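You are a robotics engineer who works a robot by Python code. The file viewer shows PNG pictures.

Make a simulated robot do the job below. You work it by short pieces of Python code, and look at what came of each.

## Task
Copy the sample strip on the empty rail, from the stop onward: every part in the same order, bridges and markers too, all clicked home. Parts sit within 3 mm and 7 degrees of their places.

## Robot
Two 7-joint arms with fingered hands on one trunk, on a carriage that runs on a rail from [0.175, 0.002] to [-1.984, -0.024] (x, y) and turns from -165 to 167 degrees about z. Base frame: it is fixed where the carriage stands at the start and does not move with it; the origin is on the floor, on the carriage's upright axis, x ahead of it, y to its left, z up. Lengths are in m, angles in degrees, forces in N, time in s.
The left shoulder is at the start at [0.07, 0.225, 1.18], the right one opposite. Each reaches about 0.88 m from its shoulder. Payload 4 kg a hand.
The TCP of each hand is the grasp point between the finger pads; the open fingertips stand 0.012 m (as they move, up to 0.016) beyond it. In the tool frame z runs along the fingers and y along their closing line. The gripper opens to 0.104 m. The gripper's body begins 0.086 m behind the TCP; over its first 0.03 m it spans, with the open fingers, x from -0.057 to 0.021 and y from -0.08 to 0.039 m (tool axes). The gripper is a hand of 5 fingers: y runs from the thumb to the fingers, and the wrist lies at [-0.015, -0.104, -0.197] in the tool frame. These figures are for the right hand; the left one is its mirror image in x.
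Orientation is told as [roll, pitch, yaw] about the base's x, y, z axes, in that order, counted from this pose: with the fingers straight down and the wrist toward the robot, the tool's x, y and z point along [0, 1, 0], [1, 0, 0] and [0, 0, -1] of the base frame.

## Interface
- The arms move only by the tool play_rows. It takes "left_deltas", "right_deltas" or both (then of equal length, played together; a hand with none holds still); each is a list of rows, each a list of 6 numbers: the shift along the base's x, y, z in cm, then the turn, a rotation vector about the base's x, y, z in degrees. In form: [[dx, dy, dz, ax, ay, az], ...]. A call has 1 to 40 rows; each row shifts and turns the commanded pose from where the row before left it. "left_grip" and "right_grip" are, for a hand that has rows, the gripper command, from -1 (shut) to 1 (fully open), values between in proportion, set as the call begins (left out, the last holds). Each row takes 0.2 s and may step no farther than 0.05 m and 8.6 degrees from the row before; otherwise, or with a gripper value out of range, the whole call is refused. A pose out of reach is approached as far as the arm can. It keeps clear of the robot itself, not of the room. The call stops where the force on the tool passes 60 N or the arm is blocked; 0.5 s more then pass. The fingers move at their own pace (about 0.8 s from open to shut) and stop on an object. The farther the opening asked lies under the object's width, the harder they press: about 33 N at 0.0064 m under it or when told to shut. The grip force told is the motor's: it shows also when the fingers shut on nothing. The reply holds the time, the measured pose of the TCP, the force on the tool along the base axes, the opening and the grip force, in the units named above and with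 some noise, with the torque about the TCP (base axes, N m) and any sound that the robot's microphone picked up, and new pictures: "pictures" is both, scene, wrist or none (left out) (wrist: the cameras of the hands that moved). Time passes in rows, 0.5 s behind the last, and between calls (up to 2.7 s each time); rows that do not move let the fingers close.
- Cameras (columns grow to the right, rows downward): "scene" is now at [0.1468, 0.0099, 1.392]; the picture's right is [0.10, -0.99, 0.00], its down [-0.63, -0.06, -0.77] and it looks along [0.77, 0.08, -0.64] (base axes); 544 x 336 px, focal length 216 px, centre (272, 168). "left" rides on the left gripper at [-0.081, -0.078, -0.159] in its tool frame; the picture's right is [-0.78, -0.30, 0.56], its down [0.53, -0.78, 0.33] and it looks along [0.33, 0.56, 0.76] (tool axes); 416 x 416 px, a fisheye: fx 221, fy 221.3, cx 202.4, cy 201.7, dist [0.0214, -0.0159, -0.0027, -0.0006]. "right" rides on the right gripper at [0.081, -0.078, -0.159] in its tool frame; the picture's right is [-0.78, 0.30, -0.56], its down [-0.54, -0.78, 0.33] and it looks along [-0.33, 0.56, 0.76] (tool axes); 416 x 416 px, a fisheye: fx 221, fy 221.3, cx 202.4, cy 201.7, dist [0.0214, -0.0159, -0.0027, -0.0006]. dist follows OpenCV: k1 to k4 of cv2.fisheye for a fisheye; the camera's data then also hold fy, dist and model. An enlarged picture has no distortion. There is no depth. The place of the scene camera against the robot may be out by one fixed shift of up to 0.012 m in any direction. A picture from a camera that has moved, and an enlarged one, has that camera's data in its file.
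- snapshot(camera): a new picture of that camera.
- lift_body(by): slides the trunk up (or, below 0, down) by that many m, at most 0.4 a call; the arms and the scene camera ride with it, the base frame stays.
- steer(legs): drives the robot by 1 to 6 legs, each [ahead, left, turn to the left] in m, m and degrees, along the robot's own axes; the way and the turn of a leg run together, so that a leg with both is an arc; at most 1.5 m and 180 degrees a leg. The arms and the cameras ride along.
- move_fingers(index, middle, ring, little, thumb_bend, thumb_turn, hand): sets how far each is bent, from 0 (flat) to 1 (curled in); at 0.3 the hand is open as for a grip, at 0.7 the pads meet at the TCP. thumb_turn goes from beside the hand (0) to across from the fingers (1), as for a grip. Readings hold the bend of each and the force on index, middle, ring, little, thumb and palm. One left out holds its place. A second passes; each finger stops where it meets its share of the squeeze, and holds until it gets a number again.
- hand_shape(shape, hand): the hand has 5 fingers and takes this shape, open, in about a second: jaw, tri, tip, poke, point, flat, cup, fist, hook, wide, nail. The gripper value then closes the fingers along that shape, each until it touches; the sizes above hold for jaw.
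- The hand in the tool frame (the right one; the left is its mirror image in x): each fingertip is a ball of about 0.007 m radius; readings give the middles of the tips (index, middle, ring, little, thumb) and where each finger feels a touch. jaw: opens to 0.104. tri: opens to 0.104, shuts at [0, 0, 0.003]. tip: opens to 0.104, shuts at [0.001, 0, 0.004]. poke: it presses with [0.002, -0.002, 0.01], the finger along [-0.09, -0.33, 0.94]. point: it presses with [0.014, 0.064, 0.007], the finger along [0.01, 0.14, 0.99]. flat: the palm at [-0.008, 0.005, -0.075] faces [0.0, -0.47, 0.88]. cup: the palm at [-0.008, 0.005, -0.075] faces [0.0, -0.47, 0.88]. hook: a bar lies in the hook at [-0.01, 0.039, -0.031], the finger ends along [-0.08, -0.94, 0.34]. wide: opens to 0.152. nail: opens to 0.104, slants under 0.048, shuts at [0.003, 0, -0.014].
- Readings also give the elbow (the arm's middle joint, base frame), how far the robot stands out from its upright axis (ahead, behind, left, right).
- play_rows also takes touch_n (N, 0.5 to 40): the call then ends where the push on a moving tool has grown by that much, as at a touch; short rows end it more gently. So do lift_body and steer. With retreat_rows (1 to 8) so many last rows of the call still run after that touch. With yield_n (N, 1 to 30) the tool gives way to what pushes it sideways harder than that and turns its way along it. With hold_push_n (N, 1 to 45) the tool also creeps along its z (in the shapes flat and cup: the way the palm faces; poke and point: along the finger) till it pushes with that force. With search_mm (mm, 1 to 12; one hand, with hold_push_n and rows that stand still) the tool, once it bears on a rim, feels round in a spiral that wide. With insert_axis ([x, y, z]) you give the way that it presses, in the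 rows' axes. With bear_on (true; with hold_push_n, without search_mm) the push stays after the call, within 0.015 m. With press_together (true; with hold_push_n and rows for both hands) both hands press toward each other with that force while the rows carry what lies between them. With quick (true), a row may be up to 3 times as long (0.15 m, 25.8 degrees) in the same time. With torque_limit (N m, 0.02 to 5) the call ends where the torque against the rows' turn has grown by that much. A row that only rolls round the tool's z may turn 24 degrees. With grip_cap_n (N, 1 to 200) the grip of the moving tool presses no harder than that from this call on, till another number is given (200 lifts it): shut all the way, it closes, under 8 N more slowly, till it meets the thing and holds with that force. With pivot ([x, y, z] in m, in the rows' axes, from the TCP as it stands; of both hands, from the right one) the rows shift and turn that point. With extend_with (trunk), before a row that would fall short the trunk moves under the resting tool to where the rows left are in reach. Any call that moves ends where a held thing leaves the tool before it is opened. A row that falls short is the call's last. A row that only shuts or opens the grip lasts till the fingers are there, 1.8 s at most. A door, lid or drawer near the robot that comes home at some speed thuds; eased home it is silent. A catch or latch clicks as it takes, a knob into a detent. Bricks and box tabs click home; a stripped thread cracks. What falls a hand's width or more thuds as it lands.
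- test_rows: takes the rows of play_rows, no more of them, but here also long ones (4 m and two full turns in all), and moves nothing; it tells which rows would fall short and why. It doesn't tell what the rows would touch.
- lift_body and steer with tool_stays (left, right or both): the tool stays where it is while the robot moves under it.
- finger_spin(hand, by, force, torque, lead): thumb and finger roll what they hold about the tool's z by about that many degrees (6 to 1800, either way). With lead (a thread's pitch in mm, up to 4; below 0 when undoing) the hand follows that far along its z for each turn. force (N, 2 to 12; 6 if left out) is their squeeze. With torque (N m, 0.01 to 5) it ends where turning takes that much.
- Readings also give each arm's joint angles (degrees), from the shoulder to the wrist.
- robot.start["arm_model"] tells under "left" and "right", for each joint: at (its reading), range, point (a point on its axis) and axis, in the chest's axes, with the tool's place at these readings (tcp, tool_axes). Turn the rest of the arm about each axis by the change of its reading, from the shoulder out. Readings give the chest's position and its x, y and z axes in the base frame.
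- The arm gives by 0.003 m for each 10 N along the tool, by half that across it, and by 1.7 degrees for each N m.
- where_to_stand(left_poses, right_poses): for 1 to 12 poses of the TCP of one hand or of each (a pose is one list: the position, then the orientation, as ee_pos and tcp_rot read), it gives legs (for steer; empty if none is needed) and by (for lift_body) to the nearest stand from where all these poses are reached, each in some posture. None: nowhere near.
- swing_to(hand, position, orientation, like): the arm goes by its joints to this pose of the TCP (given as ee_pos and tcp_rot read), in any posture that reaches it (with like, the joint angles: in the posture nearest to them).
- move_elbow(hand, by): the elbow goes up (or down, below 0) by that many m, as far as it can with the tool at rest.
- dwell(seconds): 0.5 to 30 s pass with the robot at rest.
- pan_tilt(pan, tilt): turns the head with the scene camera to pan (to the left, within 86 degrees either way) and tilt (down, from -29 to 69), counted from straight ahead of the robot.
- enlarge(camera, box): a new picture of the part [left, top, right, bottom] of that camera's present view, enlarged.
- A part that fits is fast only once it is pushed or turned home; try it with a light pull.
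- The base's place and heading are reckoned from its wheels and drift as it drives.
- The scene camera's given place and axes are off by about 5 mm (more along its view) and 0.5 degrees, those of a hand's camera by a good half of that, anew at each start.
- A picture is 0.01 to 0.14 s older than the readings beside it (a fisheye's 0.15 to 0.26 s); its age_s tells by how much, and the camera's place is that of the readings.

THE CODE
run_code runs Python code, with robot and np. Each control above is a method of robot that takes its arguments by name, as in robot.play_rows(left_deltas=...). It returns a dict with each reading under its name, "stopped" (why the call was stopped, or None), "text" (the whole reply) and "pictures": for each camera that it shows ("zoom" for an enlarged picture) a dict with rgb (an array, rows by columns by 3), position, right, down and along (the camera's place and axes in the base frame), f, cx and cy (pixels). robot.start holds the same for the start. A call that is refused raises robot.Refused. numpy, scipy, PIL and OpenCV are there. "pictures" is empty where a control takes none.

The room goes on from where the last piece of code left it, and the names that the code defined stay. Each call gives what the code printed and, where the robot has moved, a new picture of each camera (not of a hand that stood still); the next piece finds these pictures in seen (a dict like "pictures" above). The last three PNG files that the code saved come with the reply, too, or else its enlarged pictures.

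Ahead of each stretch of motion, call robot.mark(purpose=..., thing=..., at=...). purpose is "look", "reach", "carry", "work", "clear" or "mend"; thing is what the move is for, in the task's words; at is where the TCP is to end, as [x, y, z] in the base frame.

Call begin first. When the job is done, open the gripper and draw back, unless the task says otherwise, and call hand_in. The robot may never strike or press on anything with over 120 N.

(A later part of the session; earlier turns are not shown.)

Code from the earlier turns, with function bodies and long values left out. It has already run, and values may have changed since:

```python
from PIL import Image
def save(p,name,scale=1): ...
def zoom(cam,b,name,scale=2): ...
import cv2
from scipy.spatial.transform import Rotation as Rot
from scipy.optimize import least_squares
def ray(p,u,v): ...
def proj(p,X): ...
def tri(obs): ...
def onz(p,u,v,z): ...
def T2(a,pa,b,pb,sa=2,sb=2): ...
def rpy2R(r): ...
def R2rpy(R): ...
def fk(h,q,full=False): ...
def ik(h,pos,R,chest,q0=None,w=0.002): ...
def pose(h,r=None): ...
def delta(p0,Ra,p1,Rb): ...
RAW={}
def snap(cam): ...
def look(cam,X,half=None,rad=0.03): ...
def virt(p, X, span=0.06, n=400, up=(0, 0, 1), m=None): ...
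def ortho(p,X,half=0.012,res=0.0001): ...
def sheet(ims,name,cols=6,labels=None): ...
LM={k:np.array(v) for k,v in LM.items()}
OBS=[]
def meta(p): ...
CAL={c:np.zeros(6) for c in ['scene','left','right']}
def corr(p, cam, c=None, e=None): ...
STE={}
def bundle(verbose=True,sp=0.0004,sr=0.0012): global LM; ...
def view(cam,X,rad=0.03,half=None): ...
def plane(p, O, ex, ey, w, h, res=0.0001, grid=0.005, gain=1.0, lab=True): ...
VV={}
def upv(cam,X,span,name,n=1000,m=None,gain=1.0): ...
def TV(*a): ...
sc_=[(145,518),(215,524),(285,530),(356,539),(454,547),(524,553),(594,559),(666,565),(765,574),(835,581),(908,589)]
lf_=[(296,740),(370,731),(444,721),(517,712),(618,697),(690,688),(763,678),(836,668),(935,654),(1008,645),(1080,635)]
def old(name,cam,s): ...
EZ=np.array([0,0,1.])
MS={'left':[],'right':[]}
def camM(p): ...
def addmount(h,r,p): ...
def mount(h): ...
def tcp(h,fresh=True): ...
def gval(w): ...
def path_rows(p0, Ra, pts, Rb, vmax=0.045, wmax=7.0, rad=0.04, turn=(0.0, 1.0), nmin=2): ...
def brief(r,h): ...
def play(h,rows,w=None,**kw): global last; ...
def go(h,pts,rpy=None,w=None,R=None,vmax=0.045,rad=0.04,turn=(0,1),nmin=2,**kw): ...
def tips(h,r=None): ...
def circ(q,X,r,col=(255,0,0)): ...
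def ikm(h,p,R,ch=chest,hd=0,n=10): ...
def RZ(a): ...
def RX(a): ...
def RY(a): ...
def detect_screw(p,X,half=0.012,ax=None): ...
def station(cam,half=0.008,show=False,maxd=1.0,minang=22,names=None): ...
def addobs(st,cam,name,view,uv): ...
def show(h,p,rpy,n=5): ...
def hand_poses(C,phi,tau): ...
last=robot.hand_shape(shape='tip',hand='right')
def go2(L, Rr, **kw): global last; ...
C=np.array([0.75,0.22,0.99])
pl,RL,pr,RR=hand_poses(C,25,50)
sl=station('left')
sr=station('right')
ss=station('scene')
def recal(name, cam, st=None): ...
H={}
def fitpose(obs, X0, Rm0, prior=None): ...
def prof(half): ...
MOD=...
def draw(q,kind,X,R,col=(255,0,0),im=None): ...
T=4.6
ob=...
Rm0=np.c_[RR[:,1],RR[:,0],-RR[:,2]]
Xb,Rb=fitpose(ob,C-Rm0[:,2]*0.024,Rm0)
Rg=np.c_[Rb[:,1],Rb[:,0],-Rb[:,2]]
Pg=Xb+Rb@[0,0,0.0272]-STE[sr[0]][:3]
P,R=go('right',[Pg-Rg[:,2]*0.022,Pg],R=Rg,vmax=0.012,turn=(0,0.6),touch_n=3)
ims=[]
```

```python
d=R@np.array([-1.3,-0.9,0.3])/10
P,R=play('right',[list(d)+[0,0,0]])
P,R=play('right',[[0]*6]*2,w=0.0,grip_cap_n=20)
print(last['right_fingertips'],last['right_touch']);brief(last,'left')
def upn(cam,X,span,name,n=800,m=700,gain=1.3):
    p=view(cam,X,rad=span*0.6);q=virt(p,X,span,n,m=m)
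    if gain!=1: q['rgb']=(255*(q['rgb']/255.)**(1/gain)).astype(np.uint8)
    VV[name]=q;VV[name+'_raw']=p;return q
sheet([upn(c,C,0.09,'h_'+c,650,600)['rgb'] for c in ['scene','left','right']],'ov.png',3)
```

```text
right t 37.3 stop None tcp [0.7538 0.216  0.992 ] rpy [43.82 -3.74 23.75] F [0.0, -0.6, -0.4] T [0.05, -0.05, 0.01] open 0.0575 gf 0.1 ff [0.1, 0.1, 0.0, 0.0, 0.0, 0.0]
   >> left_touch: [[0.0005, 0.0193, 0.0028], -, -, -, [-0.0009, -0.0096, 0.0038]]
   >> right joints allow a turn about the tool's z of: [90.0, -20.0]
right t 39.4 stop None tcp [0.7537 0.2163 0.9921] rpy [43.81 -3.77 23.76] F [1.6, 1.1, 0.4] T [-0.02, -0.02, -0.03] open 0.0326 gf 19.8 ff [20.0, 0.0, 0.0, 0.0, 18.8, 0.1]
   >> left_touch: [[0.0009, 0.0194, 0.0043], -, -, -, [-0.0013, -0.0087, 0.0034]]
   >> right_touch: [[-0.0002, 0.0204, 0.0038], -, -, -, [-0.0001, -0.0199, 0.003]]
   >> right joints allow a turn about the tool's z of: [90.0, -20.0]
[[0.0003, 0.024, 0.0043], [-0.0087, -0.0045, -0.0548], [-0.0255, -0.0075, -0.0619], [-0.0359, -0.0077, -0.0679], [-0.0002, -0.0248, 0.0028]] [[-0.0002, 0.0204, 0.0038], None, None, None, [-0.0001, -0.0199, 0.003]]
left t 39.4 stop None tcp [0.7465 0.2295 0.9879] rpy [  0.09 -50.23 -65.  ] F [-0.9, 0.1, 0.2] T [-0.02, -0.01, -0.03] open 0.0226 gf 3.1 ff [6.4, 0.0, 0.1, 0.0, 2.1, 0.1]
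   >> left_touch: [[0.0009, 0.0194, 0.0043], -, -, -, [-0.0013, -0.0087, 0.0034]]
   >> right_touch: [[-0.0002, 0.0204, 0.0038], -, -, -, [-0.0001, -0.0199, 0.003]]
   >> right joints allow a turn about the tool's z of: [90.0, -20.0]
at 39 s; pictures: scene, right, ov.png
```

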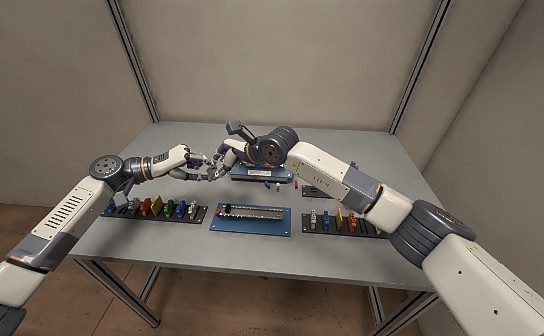

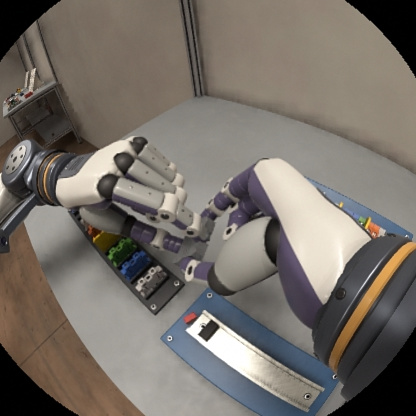

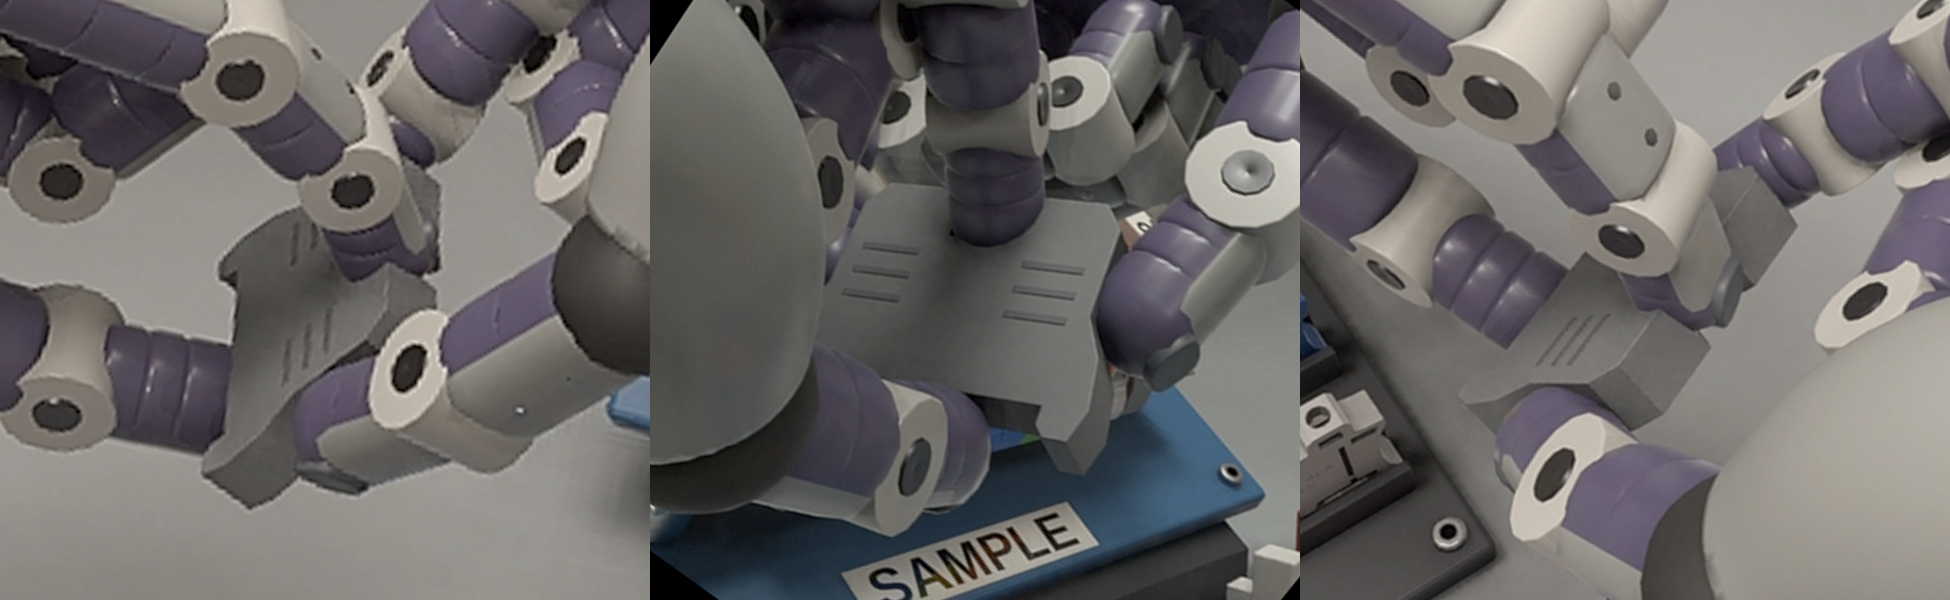

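```python
Pl,Rl=tcp('left')
robot.mark(purpose='clear',thing='first end bracket',at=list(map(float,Pl-Rl[:,2]*0.035)))
d=-Rl[:,2]
rows=[[0]*6]*3+[list(d*s)+[0,0,0] for s in (0.3,0.7,1.2,1.0,0.4)]
P,R=play('left',rows,w=0.044,grip_cap_n=20)
brief(last,'right')
sheet([upn(c,C,0.11,'h_'+c,650,600)['rgb'] for c in ['scene','left','right']],'ov.png',3)
```

```text
left t 42.1 stop None tcp [0.7332 0.2527 1.0121] rpy [  0.2  -50.21 -65.04] F [-0.9, 0.2, 0.4] T [0.04, 0.0, 0.0] open 0.0458 gf 0.0 ff [0.0, 0.1, 0.0, 0.1, 0.0, 0.1]
   >> right_touch: [[-0.0003, 0.0206, 0.0041], -, -, -, [-0.0008, -0.0199, 0.002]]
   >> left joints allow a turn about the tool's z of: [130.0, -40.0]
right t 42.1 stop None tcp [0.7536 0.216  0.9922] rpy [43.81 -3.77 23.76] F [0.8, -1.2, -0.4] T [0.0, 0.01, -0.01] open 0.0328 gf 20.1 ff [19.0, 0.0, 0.0, 0.0, 19.1, 0.0]
   >> right_touch: [[-0.0003, 0.0206, 0.0041], -, -, -, [-0.0008, -0.0199, 0.002]]
   >> left joints allow a turn about the tool's z of: [130.0, -40.0]
at 42 s; pictures: scene, left, ov.png
```

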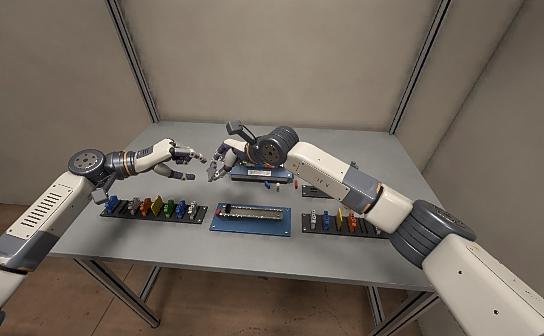

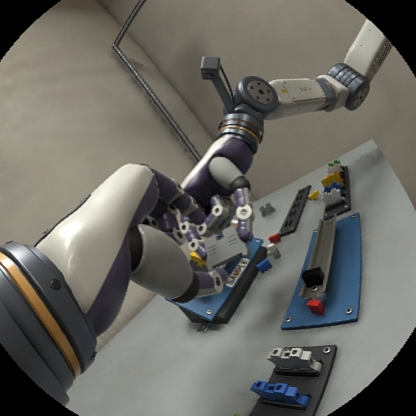

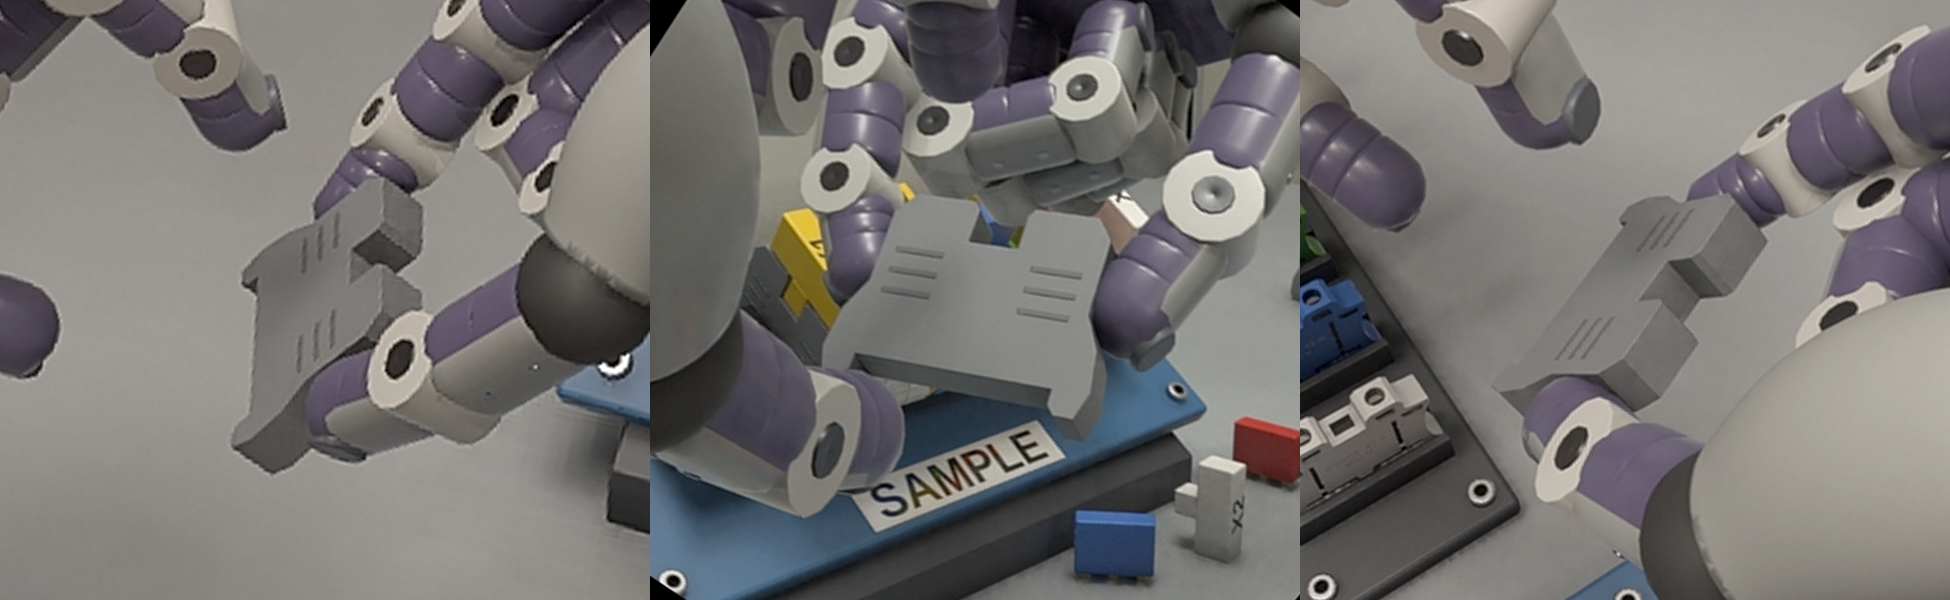

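```python
PL=['FL','FR','BL','BR','LRn','LRf','LLn','RLn','RLf','BLn','BLf','BRn','BRf']
def bundle(verbose=True,sp=0.0008,sr=0.002):
    names=sorted({o[3] for o in OBS});sts=sorted({o[0] for o in OBS});cams=['scene','left','right']
    x0=np.r_[np.concatenate([CAL[c] for c in cams]),np.zeros(3),np.concatenate([LM[n] for n in names]),np.concatenate([STE.get(s,np.zeros(6)) for s in sts])]
    iL={n:21+3*i for i,n in enumerate(names)};iS={s:21+3*len(names)+6*i for i,s in enumerate(sts)}
    Ms=np.array([camM(o[4]) for o in OBS]);Ps=np.array([o[4]['position'] for o in OBS])
    nd=np.array([[(o[5][0]-o[4]['cx'])/o[4]['f'],(o[5][1]-o[4]['cy'])/o[4].get('fy',o[4]['f']),1] for o in OBS]);nd/=np.linalg.norm(nd,axis=1)[:,None]
    ci=np.array([cams.index(o[1]) for o in OBS]);li=np.array([iL[o[3]] for o in OBS]);si=np.array([iS[o[0]] for o in OBS]);ep=np.array([o[2] for o in OBS])
    iz=np.array([iL[n]+2 for n in PL])
    def res(x,mm=False):
        C=x[:18].reshape(3,6)[ci];E=x[si[:,None]+np.arange(6)];X=x[li[:,None]+np.arange(3)]
        pos=Ps+np.einsum('nij,nj->ni',Ms,C[:,:3])+E[:,:3]
        d=Rot.from_rotvec(E[:,3:]).apply(np.einsum('nij,nj->ni',Ms,Rot.from_rotvec(C[:,3:]).apply(nd)))
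        Rb=Rot.from_rotvec([0,0,x[20]]);o0=ep==0
        pos[o0]=Rb.apply(pos[o0])+[x[18],x[19],0];d[o0]=Rb.apply(d[o0])
        v=X-pos;D=np.linalg.norm(v,axis=1)[:,None];r=np.cross(v/D,d)
        if mm: return np.linalg.norm(r*D,axis=1)*1000
        pri=[x[0:3]/0.01,x[3:6]/0.009,x[6:9]/0.003,x[9:12]/0.005,x[12:15]/0.003,x[15:18]/0.005,x[18:20]/0.004,x[20:21]/0.005,(x[iz]-x[iz].mean())/0.00005]
        Es=x[21+3*len(names):].reshape(-1,6)
        return np.r_[(r/0.0003).ravel(),np.concatenate(pri),(Es[:,:3]/sp).ravel(),(Es[:,3:]/sr).ravel()]
    s=least_squares(res,x0,loss='soft_l1',f_scale=2.5,x_scale=0.001,max_nfev=60);x=s.x
    for i,c in enumerate(cams): CAL[c]=x[6*i:6*i+6].copy()
    for n in names: LM[n]=x[iL[n]:iL[n]+3].copy()
    for st in sts: STE[st]=x[iS[st]:iS[st]+6].copy()
    e=res(x,True)
    for i,c in enumerate(cams): print(c,np.round(CAL[c][:3]*1000,2),np.round(np.degrees(CAL[c][3:]),2))
    print('res mm: median %.2f max %.2f'%(np.median(e),e.max()),[(o[0],o[3],round(k,1)) for o,k in zip(OBS,e) if k>0.5])
    if verbose>1:
        for n in names: print(n,LM[n],end=' | ')
        print()
        for st in sts:
            if st[0]!='s': print(st,np.round(STE[st][:3]*1000,2),np.round(np.degrees(STE[st][3:]),2))
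sl=station('left');sr=station('right');ss=station('scene');print(sl,sr,ss)
bundle(2)
def recal2(name,cam,st):
    p0=[o[4] for o in OBS if o[0]==st][0];q=VV[name];raw=VV[name+'_raw'];c=corr(p0,cam,e=STE[st]);D=camM(c)@camM(raw).T
    for p in (q,raw):
        p['position']=c['position']
        for k in ['right','down','along']: p[k]=D@p[k]
for nm in ['r','s','lr','b']:
    for cam,st in [('scene','scene1'),('left','left2'),('right','right3')]:
        if nm+'_'+cam in VV: recal2(nm+'_'+cam,cam,st)
for n,a in dict(stop_top_fl=('r_scene',(522,264),'r_left',(485,275),'r_right',(588,295)),stop_top_fr=('r_scene',(626,290),'r_left',(598,285),'r_right',(639,376)),stop_top_nr=('r_scene',(543,449),'r_left',(578,512),'r_right',(430,463)),
  rail_far_l=('r_scene',(392,268),'r_left',(329,242),'r_right',(566,229)),rail_near_l=('r_scene',(257,503),'r_left',(290,567))).items(): print(n,TV(*a))
P_=np.array([TV('s_scene',a,'s_left',b)[0] for a,b in zip(sc_,lf_)]);print(np.linalg.norm(np.diff(P_,axis=0),axis=1)*1000)
cen=(LM['FL']+LM['FR']+LM['BL']+LM['BR'])/4;EY=(LM['FL']+LM['BL']-LM['FR']-LM['BR']);EY[2]=0;EY/=np.linalg.norm(EY);EX=np.cross(EY,EZ);print(cen,np.degrees(np.arctan2(EX[1],EX[0])),(LM['RS']-cen)@EX,(LM['RS']-cen)@EY,(LM['RS']-cen)[2])
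```

```text
('left15', 10) ('right16', 4) ('scene17', 12)
scene [-2.5   4.6   1.42] [-0.3   0.37 -0.35]
left [ 0.16 -2.02  0.45] [ 0.14  0.2  -0.36]
right [-0.57  1.95 -0.46] [-0.38 -0.   -0.07]
res mm: median 0.05 max 0.27 []
BL [0.7428 0.2112 0.8598] | BLf [ 0.853  -0.0503  0.8598] | BLn [ 0.8189 -0.0507  0.8598] | BR [0.7451 0.0027 0.8598] | BRf [ 0.8558 -0.3052  0.8598] | BRn [ 0.8216 -0.3056  0.8598] | FL [0.6626 0.2104 0.8598] | FR [0.6649 0.0019 0.8598] | LLn [0.6746 0.5546 0.8598] | LRf [0.7261 0.2591 0.8598] | LRn [0.6781 0.2586 0.8598] | RLf [ 0.7296 -0.0486  0.8598] | RLn [ 0.6815 -0.049   0.8598] | RRn [ 0.6848 -0.3106  0.859 ] | RS [0.7047 0.0284 0.8814] | SBL [0.9399 0.2132 0.9309] | SBR [0.9422 0.0048 0.931 ] | SFL [0.8742 0.2124 0.8849] | SFR [0.8765 0.0041 0.885 ] | _bchl [0.8771 0.4996 0.8581] | _bchr [0.9002 0.4734 0.8581] | _bfb [0.8708 0.5002 0.8493] | _bnl [0.9041 0.5056 0.8582] | 
left0 [0.01 0.31 0.01] [ 0.03 -0.01  0.02]
left11 [-0.27  0.37 -0.11] [-0.12 -0.11  0.04]
left12 [-0.33  0.06  1.73] [ 0.5   0.27 -0.2 ]
left15 [-0.24  0.6  -1.15] [-0.05  0.01  0.03]
left2 [ 1.37  0.01 -1.  ] [-0.02 -0.11  0.04]
left6 [ 0.11  0.11 -1.21] [-0.02  0.02 -0.03]
left9 [-0.14 -0.36  1.52] [ 0.08  0.01 -0.05]
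right0 [-0.06 -0.41 -0.87] [ 0.04 -0.02 -0.02]
right13 [-0.05  0.23  1.69] [ 0.03 -0.01  0.05]
right16 [-0.65 -0.07  0.09] [-0.02  0.06  0.06]
right3 [ 1.15 -0.3  -1.38] [-0.06  0.   -0.06]
right8 [-0.56 -0.58  1.3 ] [-0.03 -0.03  0.  ]
stop_top_fl (array([0.7146, 0.1801, 0.8984]), [0.1, 0.0, 0.1])
stop_top_fr (array([0.7146, 0.1688, 0.8993]), [0.0, 0.0, 0.0])
stop_top_nr (array([0.6915, 0.1681, 0.9   ]), [0.1, 0.2, 0.1])
rail_far_l (array([0.7203, 0.1969, 0.8845]), [0.1, 0.1, 0.2])
rail_near_l (array([0.6858, 0.1965, 0.8846]), [0.1, 0.1])
[ 8.8354  8.8256  8.8346 12.212   8.7176  8.7838  8.898  12.1793  8.7732  8.9634]
[0.7039 0.1066 0.8598] 0.6424327234035281 -3.2943313406403126e-06 -0.07812029269319751 0.021612768028072993
at 42 s; pictures: 449_zoom.png, 450_zoom.png, 451_zoom.png
```

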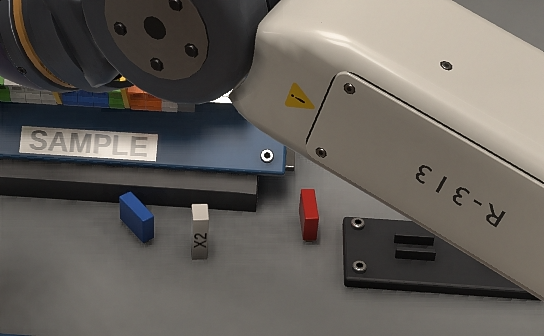

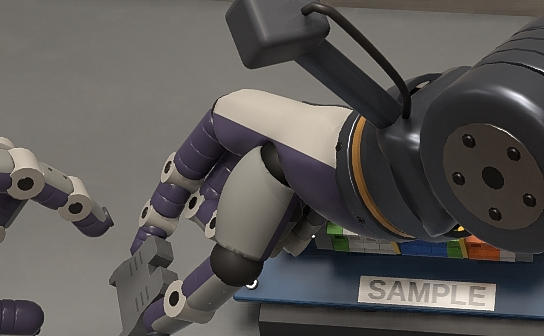

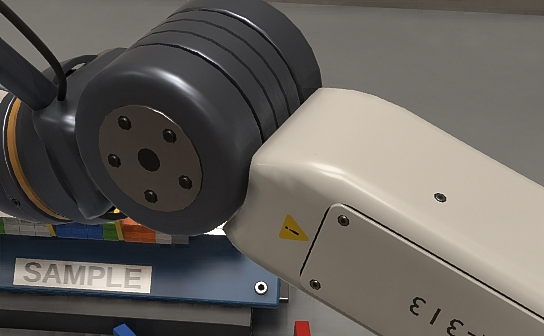

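```python
t0,M0=mount('left');print(t0)
for h in MS:
    t0,M0=mount(h)
    for a,b in MS[h]: print(h,np.round((a-t0)*1000,1),np.round(np.degrees(Rot.from_matrix(b@M0.T).as_rotvec()),2))
print(last['left_ee_pos'],last['right_ee_pos'],last['left_tcp_rot'],last['right_tcp_rot'])
Image.new('RGB',(8,8)).save('nil.png')
```

```text
[-0.0807 -0.0778 -0.1592]
left [-1.  -0.9 -1. ] [-0.01 -0.15 -0.  ]
left [-1.3  0.7  0.7] [ 0.07  0.09 -0.08]
left [-0.9  1.5  0.5] [ 0.02  0.03 -0.11]
left [-0.9  1.4  0.3] [ 0.01  0.02 -0.02]
left [-1.6 -1.1  1.3] [-0.12 -0.03 -0.05]
left [ 0.3 -2.1 -1. ] [-0.09  0.02 -0.  ]
left [-1.9 -0.8 -1.6] [ 0.01 -0.05  0.02]
left [-1.9 -0.8 -1.6] [-0.02 -0.05  0.01]
left [-0.7 -0.2  0.2] [ 0.   -0.02  0.12]
left [ 1.  -0.5 -0.3] [ 0.   -0.05  0.05]
left [ 1.  -0.7  0.5] [-0.02  0.01  0.13]
left [ 1.1 -0.8  0.4] [-0.02  0.01  0.13]
left [ 1.  -0.7  0.5] [-0.02  0.01  0.13]
left [ 1.3 -1.2  0.5] [-0.03 -0.05  0.02]
left [ 1.2 -1.2  0.5] [-0.03 -0.01  0.  ]
left [-1.3  0.7  0.1] [-0.01  0.07  0.03]
right [ 0.4  1.  -1.6] [ 0.1  -0.09  0.01]
right [-0.2  0.4  1. ] [-0.01 -0.03 -0.01]
right [-0.2  0.5  1. ] [-0.02 -0.04  0.01]
right [-1.3  0.3 -0.8] [-0.05  0.02 -0.02]
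right [ 0.9  0.1 -1.3] [ 0.04 -0.05  0.04]
right [-1.3  1.6  0.6] [0.07 0.02 0.13]
right [-1.4  1.6  0.6] [0.06 0.01 0.11]
right [-1.3  1.5  0.6] [0.06 0.01 0.11]
[0.734, 0.2537, 1.0115] [0.7522, 0.216, 0.9937] [0.1, -50.2, -65.0] [43.8, -3.9, 23.8]
at 42 s; pictures: nil.png
```

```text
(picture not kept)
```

```python
def locate(cam,names=None,half=0.005,show=False,minang=22):
    # true pose error of this camera now, from the landmark screws
    st,n=station(cam,half=half,names=names,minang=minang,show=show)
    ob=[o for o in OBS if o[0]==st]
    sp,sr=(0.0012,0.0015) if cam!='scene' else (0.0006,0.0007)
    def f(e,mm=False):
        r=[]
        for o in ob:
            c=corr(o[4],cam,e=e);o_,d=ray(c,*o[5]);v=LM[o[3]]-o_
            r.append(np.cross(v,d)/(0.001 if mm else 0.00005+0.0002*np.linalg.norm(v)))
        if mm: return [round(float(np.linalg.norm(k)),2) for k in r]
        return np.concatenate(r+[e[:3]/sp,e[3:]/sr])
    e=least_squares(f,np.zeros(6),x_scale=0.001,loss='soft_l1',f_scale=2).x
    STE[st]=e;CUR[cam]=e
    print(cam,'located',[o[3] for o in ob],np.round(e[:3]*1000,1),np.round(np.degrees(e[3:]),2),'res max',max(f(e,True)+[0]))
    return e
CUR={c:np.zeros(6) for c in CAL}
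def true_tcp(h):
    e=CUR[h];t,M=mount(h);p=RAW[h];R=Rot.from_rotvec(e[3:]).as_matrix()@camM(p)@M.T
    return p['position']+e[:3]-R@t,R
def vw(cam,X,span=0.08,n=800,m=None,name=None,gain=1.25):
    p=corr(look(cam,X,rad=span*0.55),cam,e=CUR[cam]);q=virt(p,X,span,n,m=m)
    q['rgb']=(255*(q['rgb']/255.)**(1/gain)).astype(np.uint8);q['cam']=cam
    VV[name or cam]=q;return q
def mesh(kind):
    pr,t=MOD[kind];pr=np.array(pr,float);n=len(pr)
    if np.sum(pr[:,0]*np.roll(pr[:,1],-1)-np.roll(pr[:,0],-1)*pr[:,1])<0: pr=pr[::-1]
    V=np.r_[np.c_[pr[:,0],np.full(n,t/2),pr[:,1]],np.c_[pr[:,0],np.full(n,-t/2),pr[:,1]]]/1000
    F=[(list(range(n)),np.array([0,1.,0])),(list(range(n,2*n)),np.array([0,-1.,0]))]
    for i in range(n):
        j=(i+1)%n;d=pr[j]-pr[i];d/=np.linalg.norm(d);F.append(([i,j,n+j,n+i],np.array([d[1],0,-d[0]])))
    E=[]
    for i in range(n):
        j=(i+1)%n;E+=[(i,j,0,2+i),(n+i,n+j,1,2+i),(j,n+j,2+i,2+j)]
    return V,F,E
def hidden(q,Pts,occ):
    # which points are behind the prisms in occ [(kind,X,R)]
    from matplotlib.path import Path
    o=q['position'];H=np.zeros(len(Pts),bool)
    return H
def inpoly(P,poly):
    x,y=P[...,0],P[...,1];ins=np.zeros(x.shape,bool)
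    for (x1,y1),(x2,y2) in zip(poly,np.roll(poly,-1,0)):
        if y1!=y2: ins^=((y1>y)!=(y2>y))&(x<(x2-x1)*(y-y1)/(y2-y1)+x1)
    return ins
def blocked(o,Pts,occ,caps=()):
    d=o-Pts;d/=np.linalg.norm(d,axis=1)[:,None];H=np.zeros(len(Pts),bool)
    ts=np.r_[np.arange(0.0006,0.012,0.0006),np.arange(0.012,0.07,0.0015)];S=Pts[:,None]+d[:,None]*ts[None,:,None]
    for kind,X,R in occ:
        pr,t=MOD[kind];L=(S-X)@R*1000;m=np.abs(L[...,1])<t/2-0.05
        if m.any():
            ins=np.zeros(m.shape,bool);ins[m]=inpoly(L[m][:,[0,2]],np.array(pr,float));H|=ins.any(1)
    for a,b,r in caps:
        for c in np.linspace(a,b,max(2,int(np.linalg.norm(b-a)/0.003))):
            v=c-Pts;tt=np.maximum((v*d).sum(1),0);H|=np.linalg.norm(v-tt[:,None]*d,axis=1)<r
    return H
def hand_caps(h,r=None):
    r=r or last;P,R=true_tcp(h);f=np.array(r[h+'_fingertips']);sg=1 if h=='left' else -1;i,t=f[0],f[4]
    Lc=[(i,i+[0,0.012,-0.014],0.0085),(i+[0,0.012,-0.014],i+[0,0.021,-0.036],0.011),(i+[0,0.021,-0.036],np.array([-0.008*sg,0.03,-0.085]),0.012),
        (t,t+[0,-0.010,-0.019],0.0095),(t+[0,-0.010,-0.019],t+[0,-0.012,-0.05],0.013),(t+[0,-0.011,-0.056],np.array([0,-0.035,-0.105]),0.022),
        (np.array([0.009*sg,0.003,-0.036]),np.array([0.009*sg,0.026,-0.04]),0.011),(np.array([0.026*sg,0.0,-0.043]),np.array([0.026*sg,0.026,-0.045]),0.011)]
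    return [(P+R@a,P+R@b,r_) for a,b,r_ in Lc]
def samples(kind,X,R,q,occ=(),caps=(),step=0.0007,zmin=None):
    V,F,E=mesh(kind);o=R.T@(q['position']-X);vis=[(o-V[f[0][0]])@f[1]/np.linalg.norm(o) for f in F];M=[];D=[]
    for a,b,f1,f2 in E:
        v1,v2=vis[f1]>0,vis[f2]>0
        if not(v1 or v2): continue
        if v1 and v2 and (F[f1][1]@F[f2][1]>0.85): continue
        L=np.linalg.norm(V[b]-V[a]);k=int(L/step)
        if k<2: continue
        for s in (np.arange(k)+0.5)/k:
            if min(s,1-s)*L>0.0004: M.append(V[a]+(V[b]-V[a])*s);D.append((V[b]-V[a])/L)
    M=np.array(M);D=np.array(D);ok=~blocked(q['position'],X+M@R.T,[(kind,X,R)]+list(occ),caps)
    if zmin is not None: ok&=M[:,2]>zmin
    return M[ok],D[ok]
def fit_edges(kind,X,R,views,occ=(),caps=(),prior=(0.002,)*3+(0.08,)*3,ranges=(1.6,1.0,0.6,0.4),zmin=None,show=None,verbose=True):
    X0,R0_=X.copy(),R.copy();prior=np.array(prior);G=[]
    for q in views:
        px=np.linalg.norm(X-q['position'])/q['f'];im=np.log(q['rgb'].astype(np.float32)+20)
        G.append((cv2.GaussianBlur(im,(0,0),0.00012/px),px))
    x=np.zeros(6)
    for rg in ranges:
        data=[]
        for q,(g,px) in zip(views,G):
            M,D=samples(kind,X,R,q,occ,caps,zmin=zmin)
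            if len(M)<3: continue
            u=proj(q,X+M@R.T);tn=proj(q,X+(M+D*1e-4)@R.T)-u;tn/=np.linalg.norm(tn,axis=1)[:,None];nn=np.c_[-tn[:,1],tn[:,0]]
            s=np.arange(-rg*1e-3/px,rg*1e-3/px+0.01,0.5);pr=0
            for k in (-0.0003/px,0,0.0003/px):
                S=(u[:,None]+tn[:,None]*k+nn[:,None]*s[None,:,None]-0.5).astype(np.float32)
                pr=pr+cv2.remap(g,S[...,0],S[...,1],cv2.INTER_LINEAR,borderMode=cv2.BORDER_REPLICATE)/3
            gr=np.linalg.norm(np.gradient(pr,axis=1),axis=2)/(0.5*px*1000)
            sc=np.sqrt(gr)*np.exp(-0.5*(s*px/(rg*1e-3*0.9))**2);pk=np.zeros(gr.shape,bool);pk[:,1:-1]=(gr[:,1:-1]>=gr[:,:-2])&(gr[:,1:-1]>gr[:,2:])
            k=np.argmax(sc*pk,1);ii=np.arange(len(k));w=np.clip((gr[ii,k]-0.05)/0.25,0,1)*pk[ii,k]
            H_,W_=g.shape[:2];w*=(u[:,0]>5)&(u[:,0]<W_-5)&(u[:,1]>5)&(u[:,1]<H_-5)
            data.append((q,M,u+nn*s[k][:,None],nn,np.sqrt(w),px/(0.00025 if q.get('cam')=='scene' else 0.00015)))
        def f(x):
            Rr=R0_@Rot.from_rotvec(x[3:]).as_matrix();Xx=X0+R0_@x[:3]
            return np.concatenate([((proj(q,Xx+M@Rr.T)-t)*nn).sum(1)*w*k for q,M,t,nn,w,k in data]+[3*x/prior])
        fs=max(1.0,rg*1.5)
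        s_=least_squares(f,x,x_scale=[0.001]*3+[0.03]*3,loss=lambda z:np.vstack([np.r_[np.log1p(z[:-6]),z[-6:]],np.r_[1/(1+z[:-6]),np.ones(6)],np.r_[-1/(1+z[:-6])**2,np.zeros(6)]]),f_scale=fs,max_nfev=25);x=s_.x
        R=R0_@Rot.from_rotvec(x[3:]).as_matrix();X=X0+R0_@x[:3]
    if verbose:
        r=np.abs(s_.fun[:-6]);print('edges',len(r),'inl %.2f'%np.mean(r<1.2),'shift',np.round(x[:3]*1000,2),np.round(np.degrees(x[3:]),2))
    ims=[]
    for q in views:
        im=q['rgb'].copy();M,D=samples(kind,X,R,q,occ,caps,step=0.0006,zmin=zmin)
        if len(M):
            for u in proj(q,X+M@R.T): cv2.circle(im,tuple(np.round((u-0.5)*8).astype(int)),8,(255,0,255),-1,cv2.LINE_AA,3)
        ims.append(im)
    if show: sheet(ims,show,len(ims))
    return X,R,ims
CUR['left']=STE[sl[0]];CUR['right']=STE[sr[0]];CUR['scene']=STE[ss[0]]
Pt,Rt=true_tcp('right');Xb0=Pt+Rt@[0,0,0.0272];Rb0=np.c_[Rt[:,1],Rt[:,0],-Rt[:,2]]
vs=[vw(c,Xb0+Rb0[:,2]*0.018,0.07,660) for c in ['scene','left','right']]
Xb,Rb,_=fit_edges('bracket',Xb0,Rb0,vs,caps=hand_caps('right')+hand_caps('left'),ranges=(2.5,2,1.5,1,0.6,0.4),show='ov.png')
print(Rt.T@(Xb-Pt))
im=plane(vs[1],Xb+Rb@[0,0.0046,0.018],Rb[:,0],Rb[:,2],0.056,0.044,res=0.00005,grid=0.002);Image.fromarray(im).save('prof.png')
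```

```text
edges 817 inl 0.84 shift [-1.41 -0.28  2.37] [-0.12  0.82 -0.79]
[-0.0003 -0.0014  0.0248]
at 42 s; pictures: ov.png, prof.png
```

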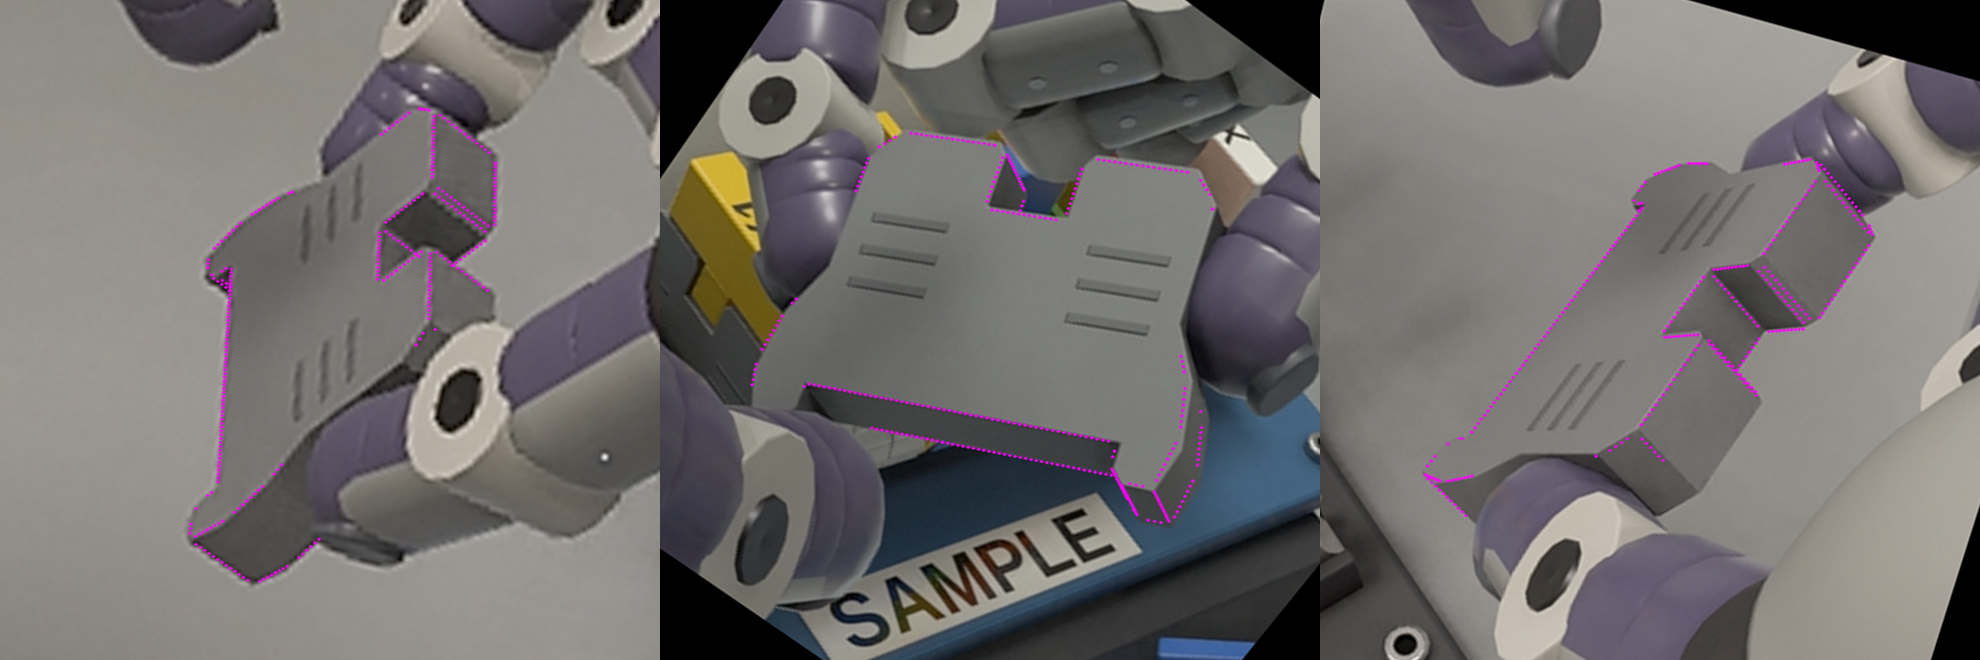

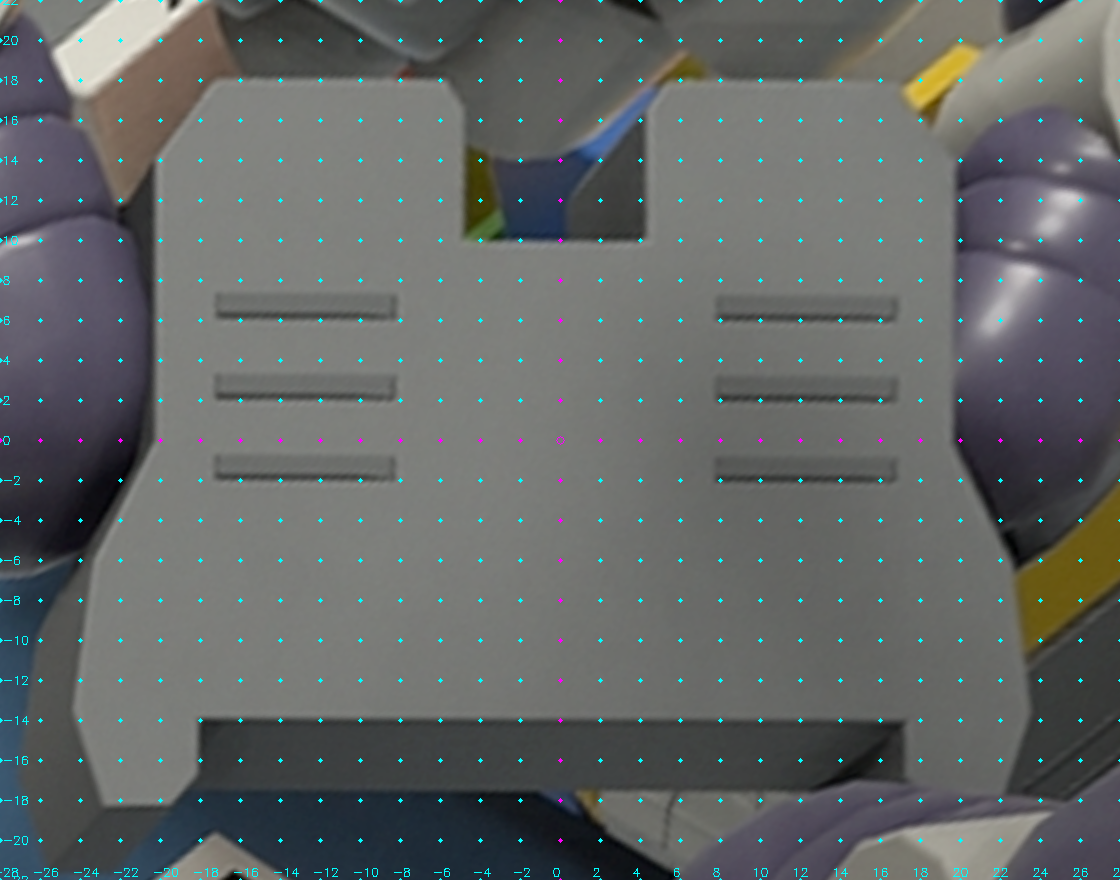

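```python
FOOT=[(23.9,4.7),(22.5,0),(19.1,0),(17.7,1.5),(17.7,4.3)]
BP=prof([(4.6,28.2),(4.6,34.9),(5.5,36.3),(17,36.3),(19.95,32.3),(19.95,18.2),(22.9,12.2)]+FOOT)
for t in [8.8,9.2,9.5,9.8,10.1]:
    MOD['bracket']=(BP,t);print(t,end=' ');X_,R_,_=fit_edges('bracket',Xb,Rb,vs,caps=hand_caps('right')+hand_caps('left'),ranges=(0.8,0.5))
MOD['bracket']=(BP,9.5);Xb,Rb,_=fit_edges('bracket',Xb,Rb,vs,caps=hand_caps('right')+hand_caps('left'),ranges=(0.8,0.5))
HELD={}
def sethold(h,kind,X,R):
    Pt,Rt=true_tcp(h);HELD[h]=(kind,Rt.T@(X-Pt),Rt.T@R);print('in hand',np.round(HELD[h][1]*1000,2),np.round(np.degrees(Rot.from_matrix(HELD[h][2]@np.array([[0,1,0],[1,0,0],[0,0,-1.]])).as_rotvec()),2))
def tcp_for(h,X,R):
    k,t,M=HELD[h];Rt=R@M.T;return X-Rt@t,Rt
sethold('right','bracket',Xb,Rb)
RL0=np.c_[EX,EY,EZ];ZR=0.8846;S0=0.0620
def railpt(s,dz=0,dx=0): return np.array([cen[0],cen[1],ZR-0.0043+dz])+EY*s+EX*dx
Ph,Rh=tcp_for('right',railpt(S0-0.00475-0.005,0.0043+0.006),RL0);print(Ph,R2rpy(Rh))
robot.mark(purpose='carry',thing='first end bracket',at=list(map(float,Ph)))
def go2(L,Rr,tail=0,**kw):
    global last
    rows={};n=2
    for it in range(2):
        for h,d in (('left',L),('right',Rr)):
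            p0,Ra=tcp(h,it==0);rows[h]=path_rows(p0,Ra,d['pts'],d['R'],vmax=d.get('vmax',0.03),rad=d.get('rad',0.04),turn=d.get('turn',(0,1)),nmin=n)
        n=max(len(v) for v in rows.values())
    for h in rows: rows[h]=rows[h]+[[0]*6]*(n-len(rows[h])+tail)
    t=robot.test_rows(left_deltas=rows['left'],right_deltas=rows['right'])['text']
    if not t.startswith('every'): print('NOT PLAYED',t);raise RuntimeError('reach')
    a=dict(left_deltas=rows['left'],right_deltas=rows['right'])
    if L.get('w') is not None: a['left_grip']=gval(L['w'])
    if Rr.get('w') is not None: a['right_grip']=gval(Rr['w'])
    last=robot.play_rows(**a,**kw);print(n,'rows');brief(last,'left');brief(last,'right')
go2(dict(pts=[[0.70,0.41,1.0]],R=rpy2R([0,0,-30]),w=0.06),dict(pts=[Ph+[0,-0.004,0.045],Ph],R=Rh,vmax=0.02,turn=(0,0.8)),tail=2)
```

```text
8.8 edges 821 inl 0.80 shift [-0.15  0.15 -0.29] [-0.38  0.25 -0.17]
9.2 edges 841 inl 0.88 shift [-0.16 -0.05 -0.29] [-0.47  0.29 -0.13]
9.5 edges 840 inl 0.83 shift [-0.17 -0.19 -0.27] [-0.53  0.3  -0.11]
9.8 edges 858 inl 0.90 shift [-0.17 -0.34 -0.24] [-0.5   0.26 -0.13]
10.1 edges 855 inl 0.91 shift [-0.17 -0.48 -0.22] [-0.53  0.27 -0.15]
edges 840 inl 0.83 shift [-0.17 -0.19 -0.27] [-0.53  0.3  -0.11]
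in hand [-0.47 -1.59 25.09] [ 1.12 -0.64  0.9 ]
[0.7044 0.159  0.9157] [ 0.6347 -1.1292  1.5353]
12 rows
left t 45.2 stop None tcp [0.7007 0.4118 0.9995] rpy [ -0.38   0.08 -30.05] F [-0.8, 0.9, 0.0] T [0.02, 0.0, -0.04] open 0.0578 gf 0.1 ff [0.1, 0.1, 0.0, 0.1, 0.0, 0.0]
   >> right_touch: [[-0.0002, 0.0189, 0.0035], -, -, -, [-0.0007, -0.0203, 0.0032]]
   >> left joints allow a turn about the tool's z of: [150.0, -180.0]
   >> right joints allow a turn about the tool's z of: [50.0, -60.0]
right t 45.2 stop None tcp [0.703  0.1575 0.9169] rpy [ 0.57 -1.2   1.63] F [0.3, -0.3, -0.2] T [-0.01, -0.01, 0.02] open 0.0325 gf 20.3 ff [18.8, 0.0, 0.0, 0.0, 18.6, 0.0]
   >> right_touch: [[-0.0002, 0.0189, 0.0035], -, -, -, [-0.0007, -0.0203, 0.0032]]
   >> left joints allow a turn about the tool's z of: [150.0, -180.0]
   >> right joints allow a turn about the tool's z of: [50.0, -60.0]
at 45 s; pictures: scene, right, left
```

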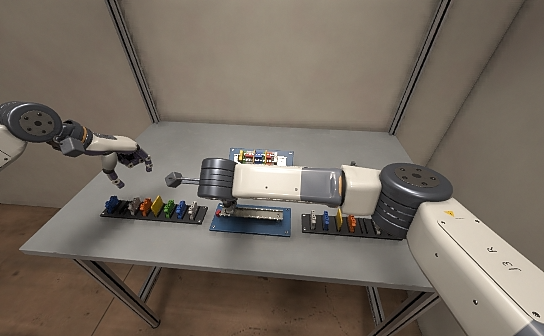

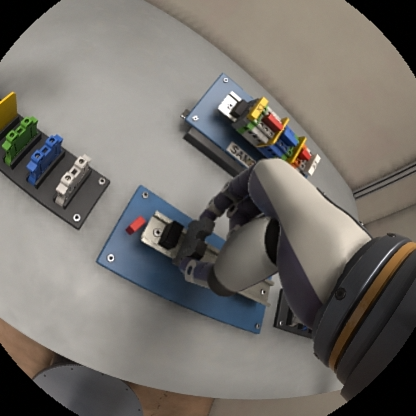

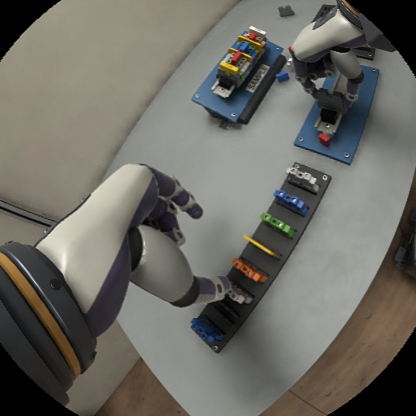

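```python
for c in ['scene','left','right']: locate(c)
MOD['bracket']=(BP,9.9)
MOD['stop']=(prof([(12,15.0),(12,-6)]),12.0)
MOD['rail']=([(-17.5,0),(-12.5,0),(-12.5,-6.5),(12.5,-6.5),(12.5,0),(17.5,0),(17.5,-1),(13.5,-1),(13.5,-7.5),(-13.5,-7.5),(-13.5,-1),(-17.5,-1)],180.0)
STOP=('stop',railpt(0.068,0.0043),RL0);RAIL=('rail',railpt(0,0.0043),RL0)
def heldpose(h):
    Pt,Rt=true_tcp(h);k,t,M=HELD[h];return k,Pt+Rt@t,Rt@M
def rail_err(X,R,s,lab=''):
    d=RL0.T@(X-railpt(s))*1000;a=np.degrees(Rot.from_matrix(RL0.T@R).as_rotvec());print(lab,'vs place: x %.2f y %.2f z %.2f mm; rot'%tuple(d),np.round(a,2));return d,a
k,X,R=heldpose('right');rail_err(X,R,S0-0.00495,'pred')
vs=[vw(c,X+[0,0,0.012],0.075,660,gain=1.6) for c in ['scene','left','right']]
Xb,Rb,ims=fit_edges('bracket',X,R,vs,occ=[STOP],caps=hand_caps('right'),ranges=(1.5,1,0.6,0.4))
rail_err(Xb,Rb,S0-0.00495,'fit')
for q,im in zip(vs,ims):
    for o in (STOP,RAIL):
        M,D=samples(*o,q,occ=[('bracket',Xb,Rb),STOP],caps=hand_caps('right'),step=0.0012)
        for u in proj(q,o[1]+M@o[2].T): cv2.circle(im,tuple(np.round((u-0.5)*8).astype(int)),8,(0,255,0),-1,cv2.LINE_AA,3)
sheet(ims,'ov.png',3)
```

```text
scene located ['FL', 'FR', 'BL', 'BR', 'RS', 'LRn', 'LRf', 'LLn', 'RLn', 'RLf', 'SBL', 'SBR'] [-0.1 -0.   0. ] [-0.01  0.    0.  ] res max 0.17
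left located ['FL', 'BL', 'LRn', 'LRf', 'LLn', 'SFL', 'SFR', 'SBL'] [-0.1  0.1  0.3] [-0.07 -0.08  0.13] res max 0.21
right located ['FL', 'FR', 'BL', 'RS', 'LRn', 'LRf', 'RLn', 'SFL', 'SBL'] [ 0.1 -0.3 -1.9] [ 0.03 -0.1   0.01] res max 0.18
pred vs place: x -0.89 y -6.48 z 9.70 mm; rot [-0.04 -0.17  0.11]
edges 724 inl 0.89 shift [ 0.1   0.74 -0.45] [ 0.65 -0.06 -1.99]
fit vs place: x -0.79 y -5.73 z 9.26 mm; rot [ 0.61 -0.24 -1.88]
at 45 s; pictures: ov.png
```

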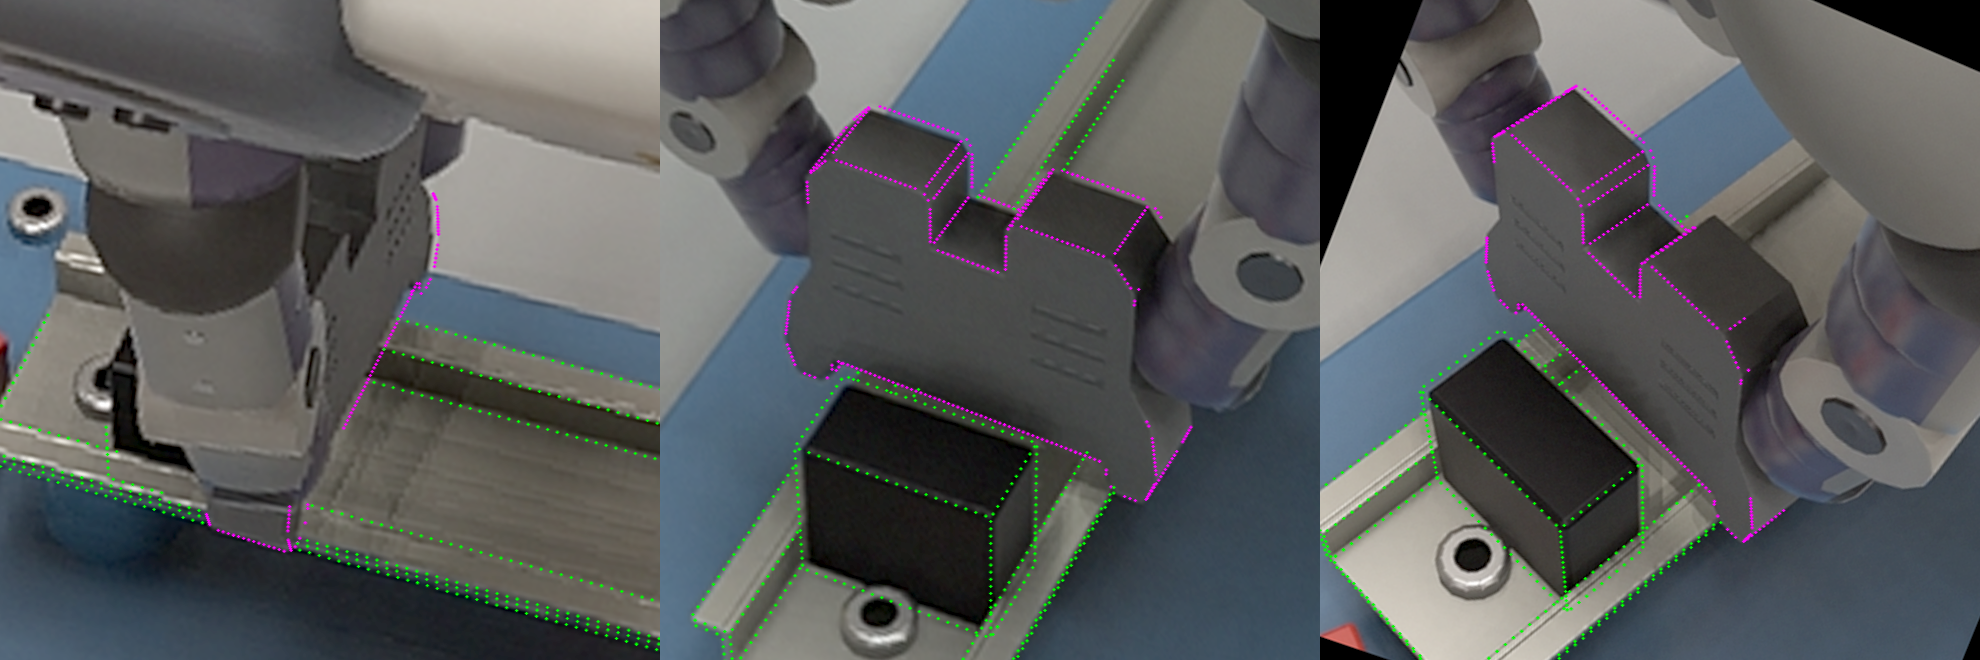

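```python
for a,b in [((183,385),(185,338)),((371,447),(317,465)),((321,514),(243,526)),((146,448),(110,395))]:
    X_,e_=TV('left',a,'right',b);print(np.round(RL0.T@(X_-railpt(0,0.0043))*1000,2),e_)
Xr_,Rr_,_=fit_edges('rail',RAIL[1],RAIL[2],[vw(c,railpt(0.075),0.06,660,name='t') for c in ['left','right']],occ=[('bracket',Xb,Rb),STOP],caps=hand_caps('right'),prior=(0.002,0.002,0.002,0.0005,0.0005,0.0005),ranges=(0.8,0.5))
sethold('right','bracket',Xb,Rb)
```

```text
[12.33 61.48 12.58] [0.2, 0.2]
[-11.54  62.41  14.48] [0.1, 0.1]
[-10.73  72.9   13.35] [0.5, 0.5]
[10.71 73.61 15.03] [0.1, 0.1]
edges 895 inl 0.72 shift [ 0.13  0.   -0.05] [ 0.  0. -0.]
in hand [ 0.27 -1.49 25.55] [ 1.05 -0.02  2.9 ]
at 45 s; pictures: 516_zoom.png, 517_zoom.png
```

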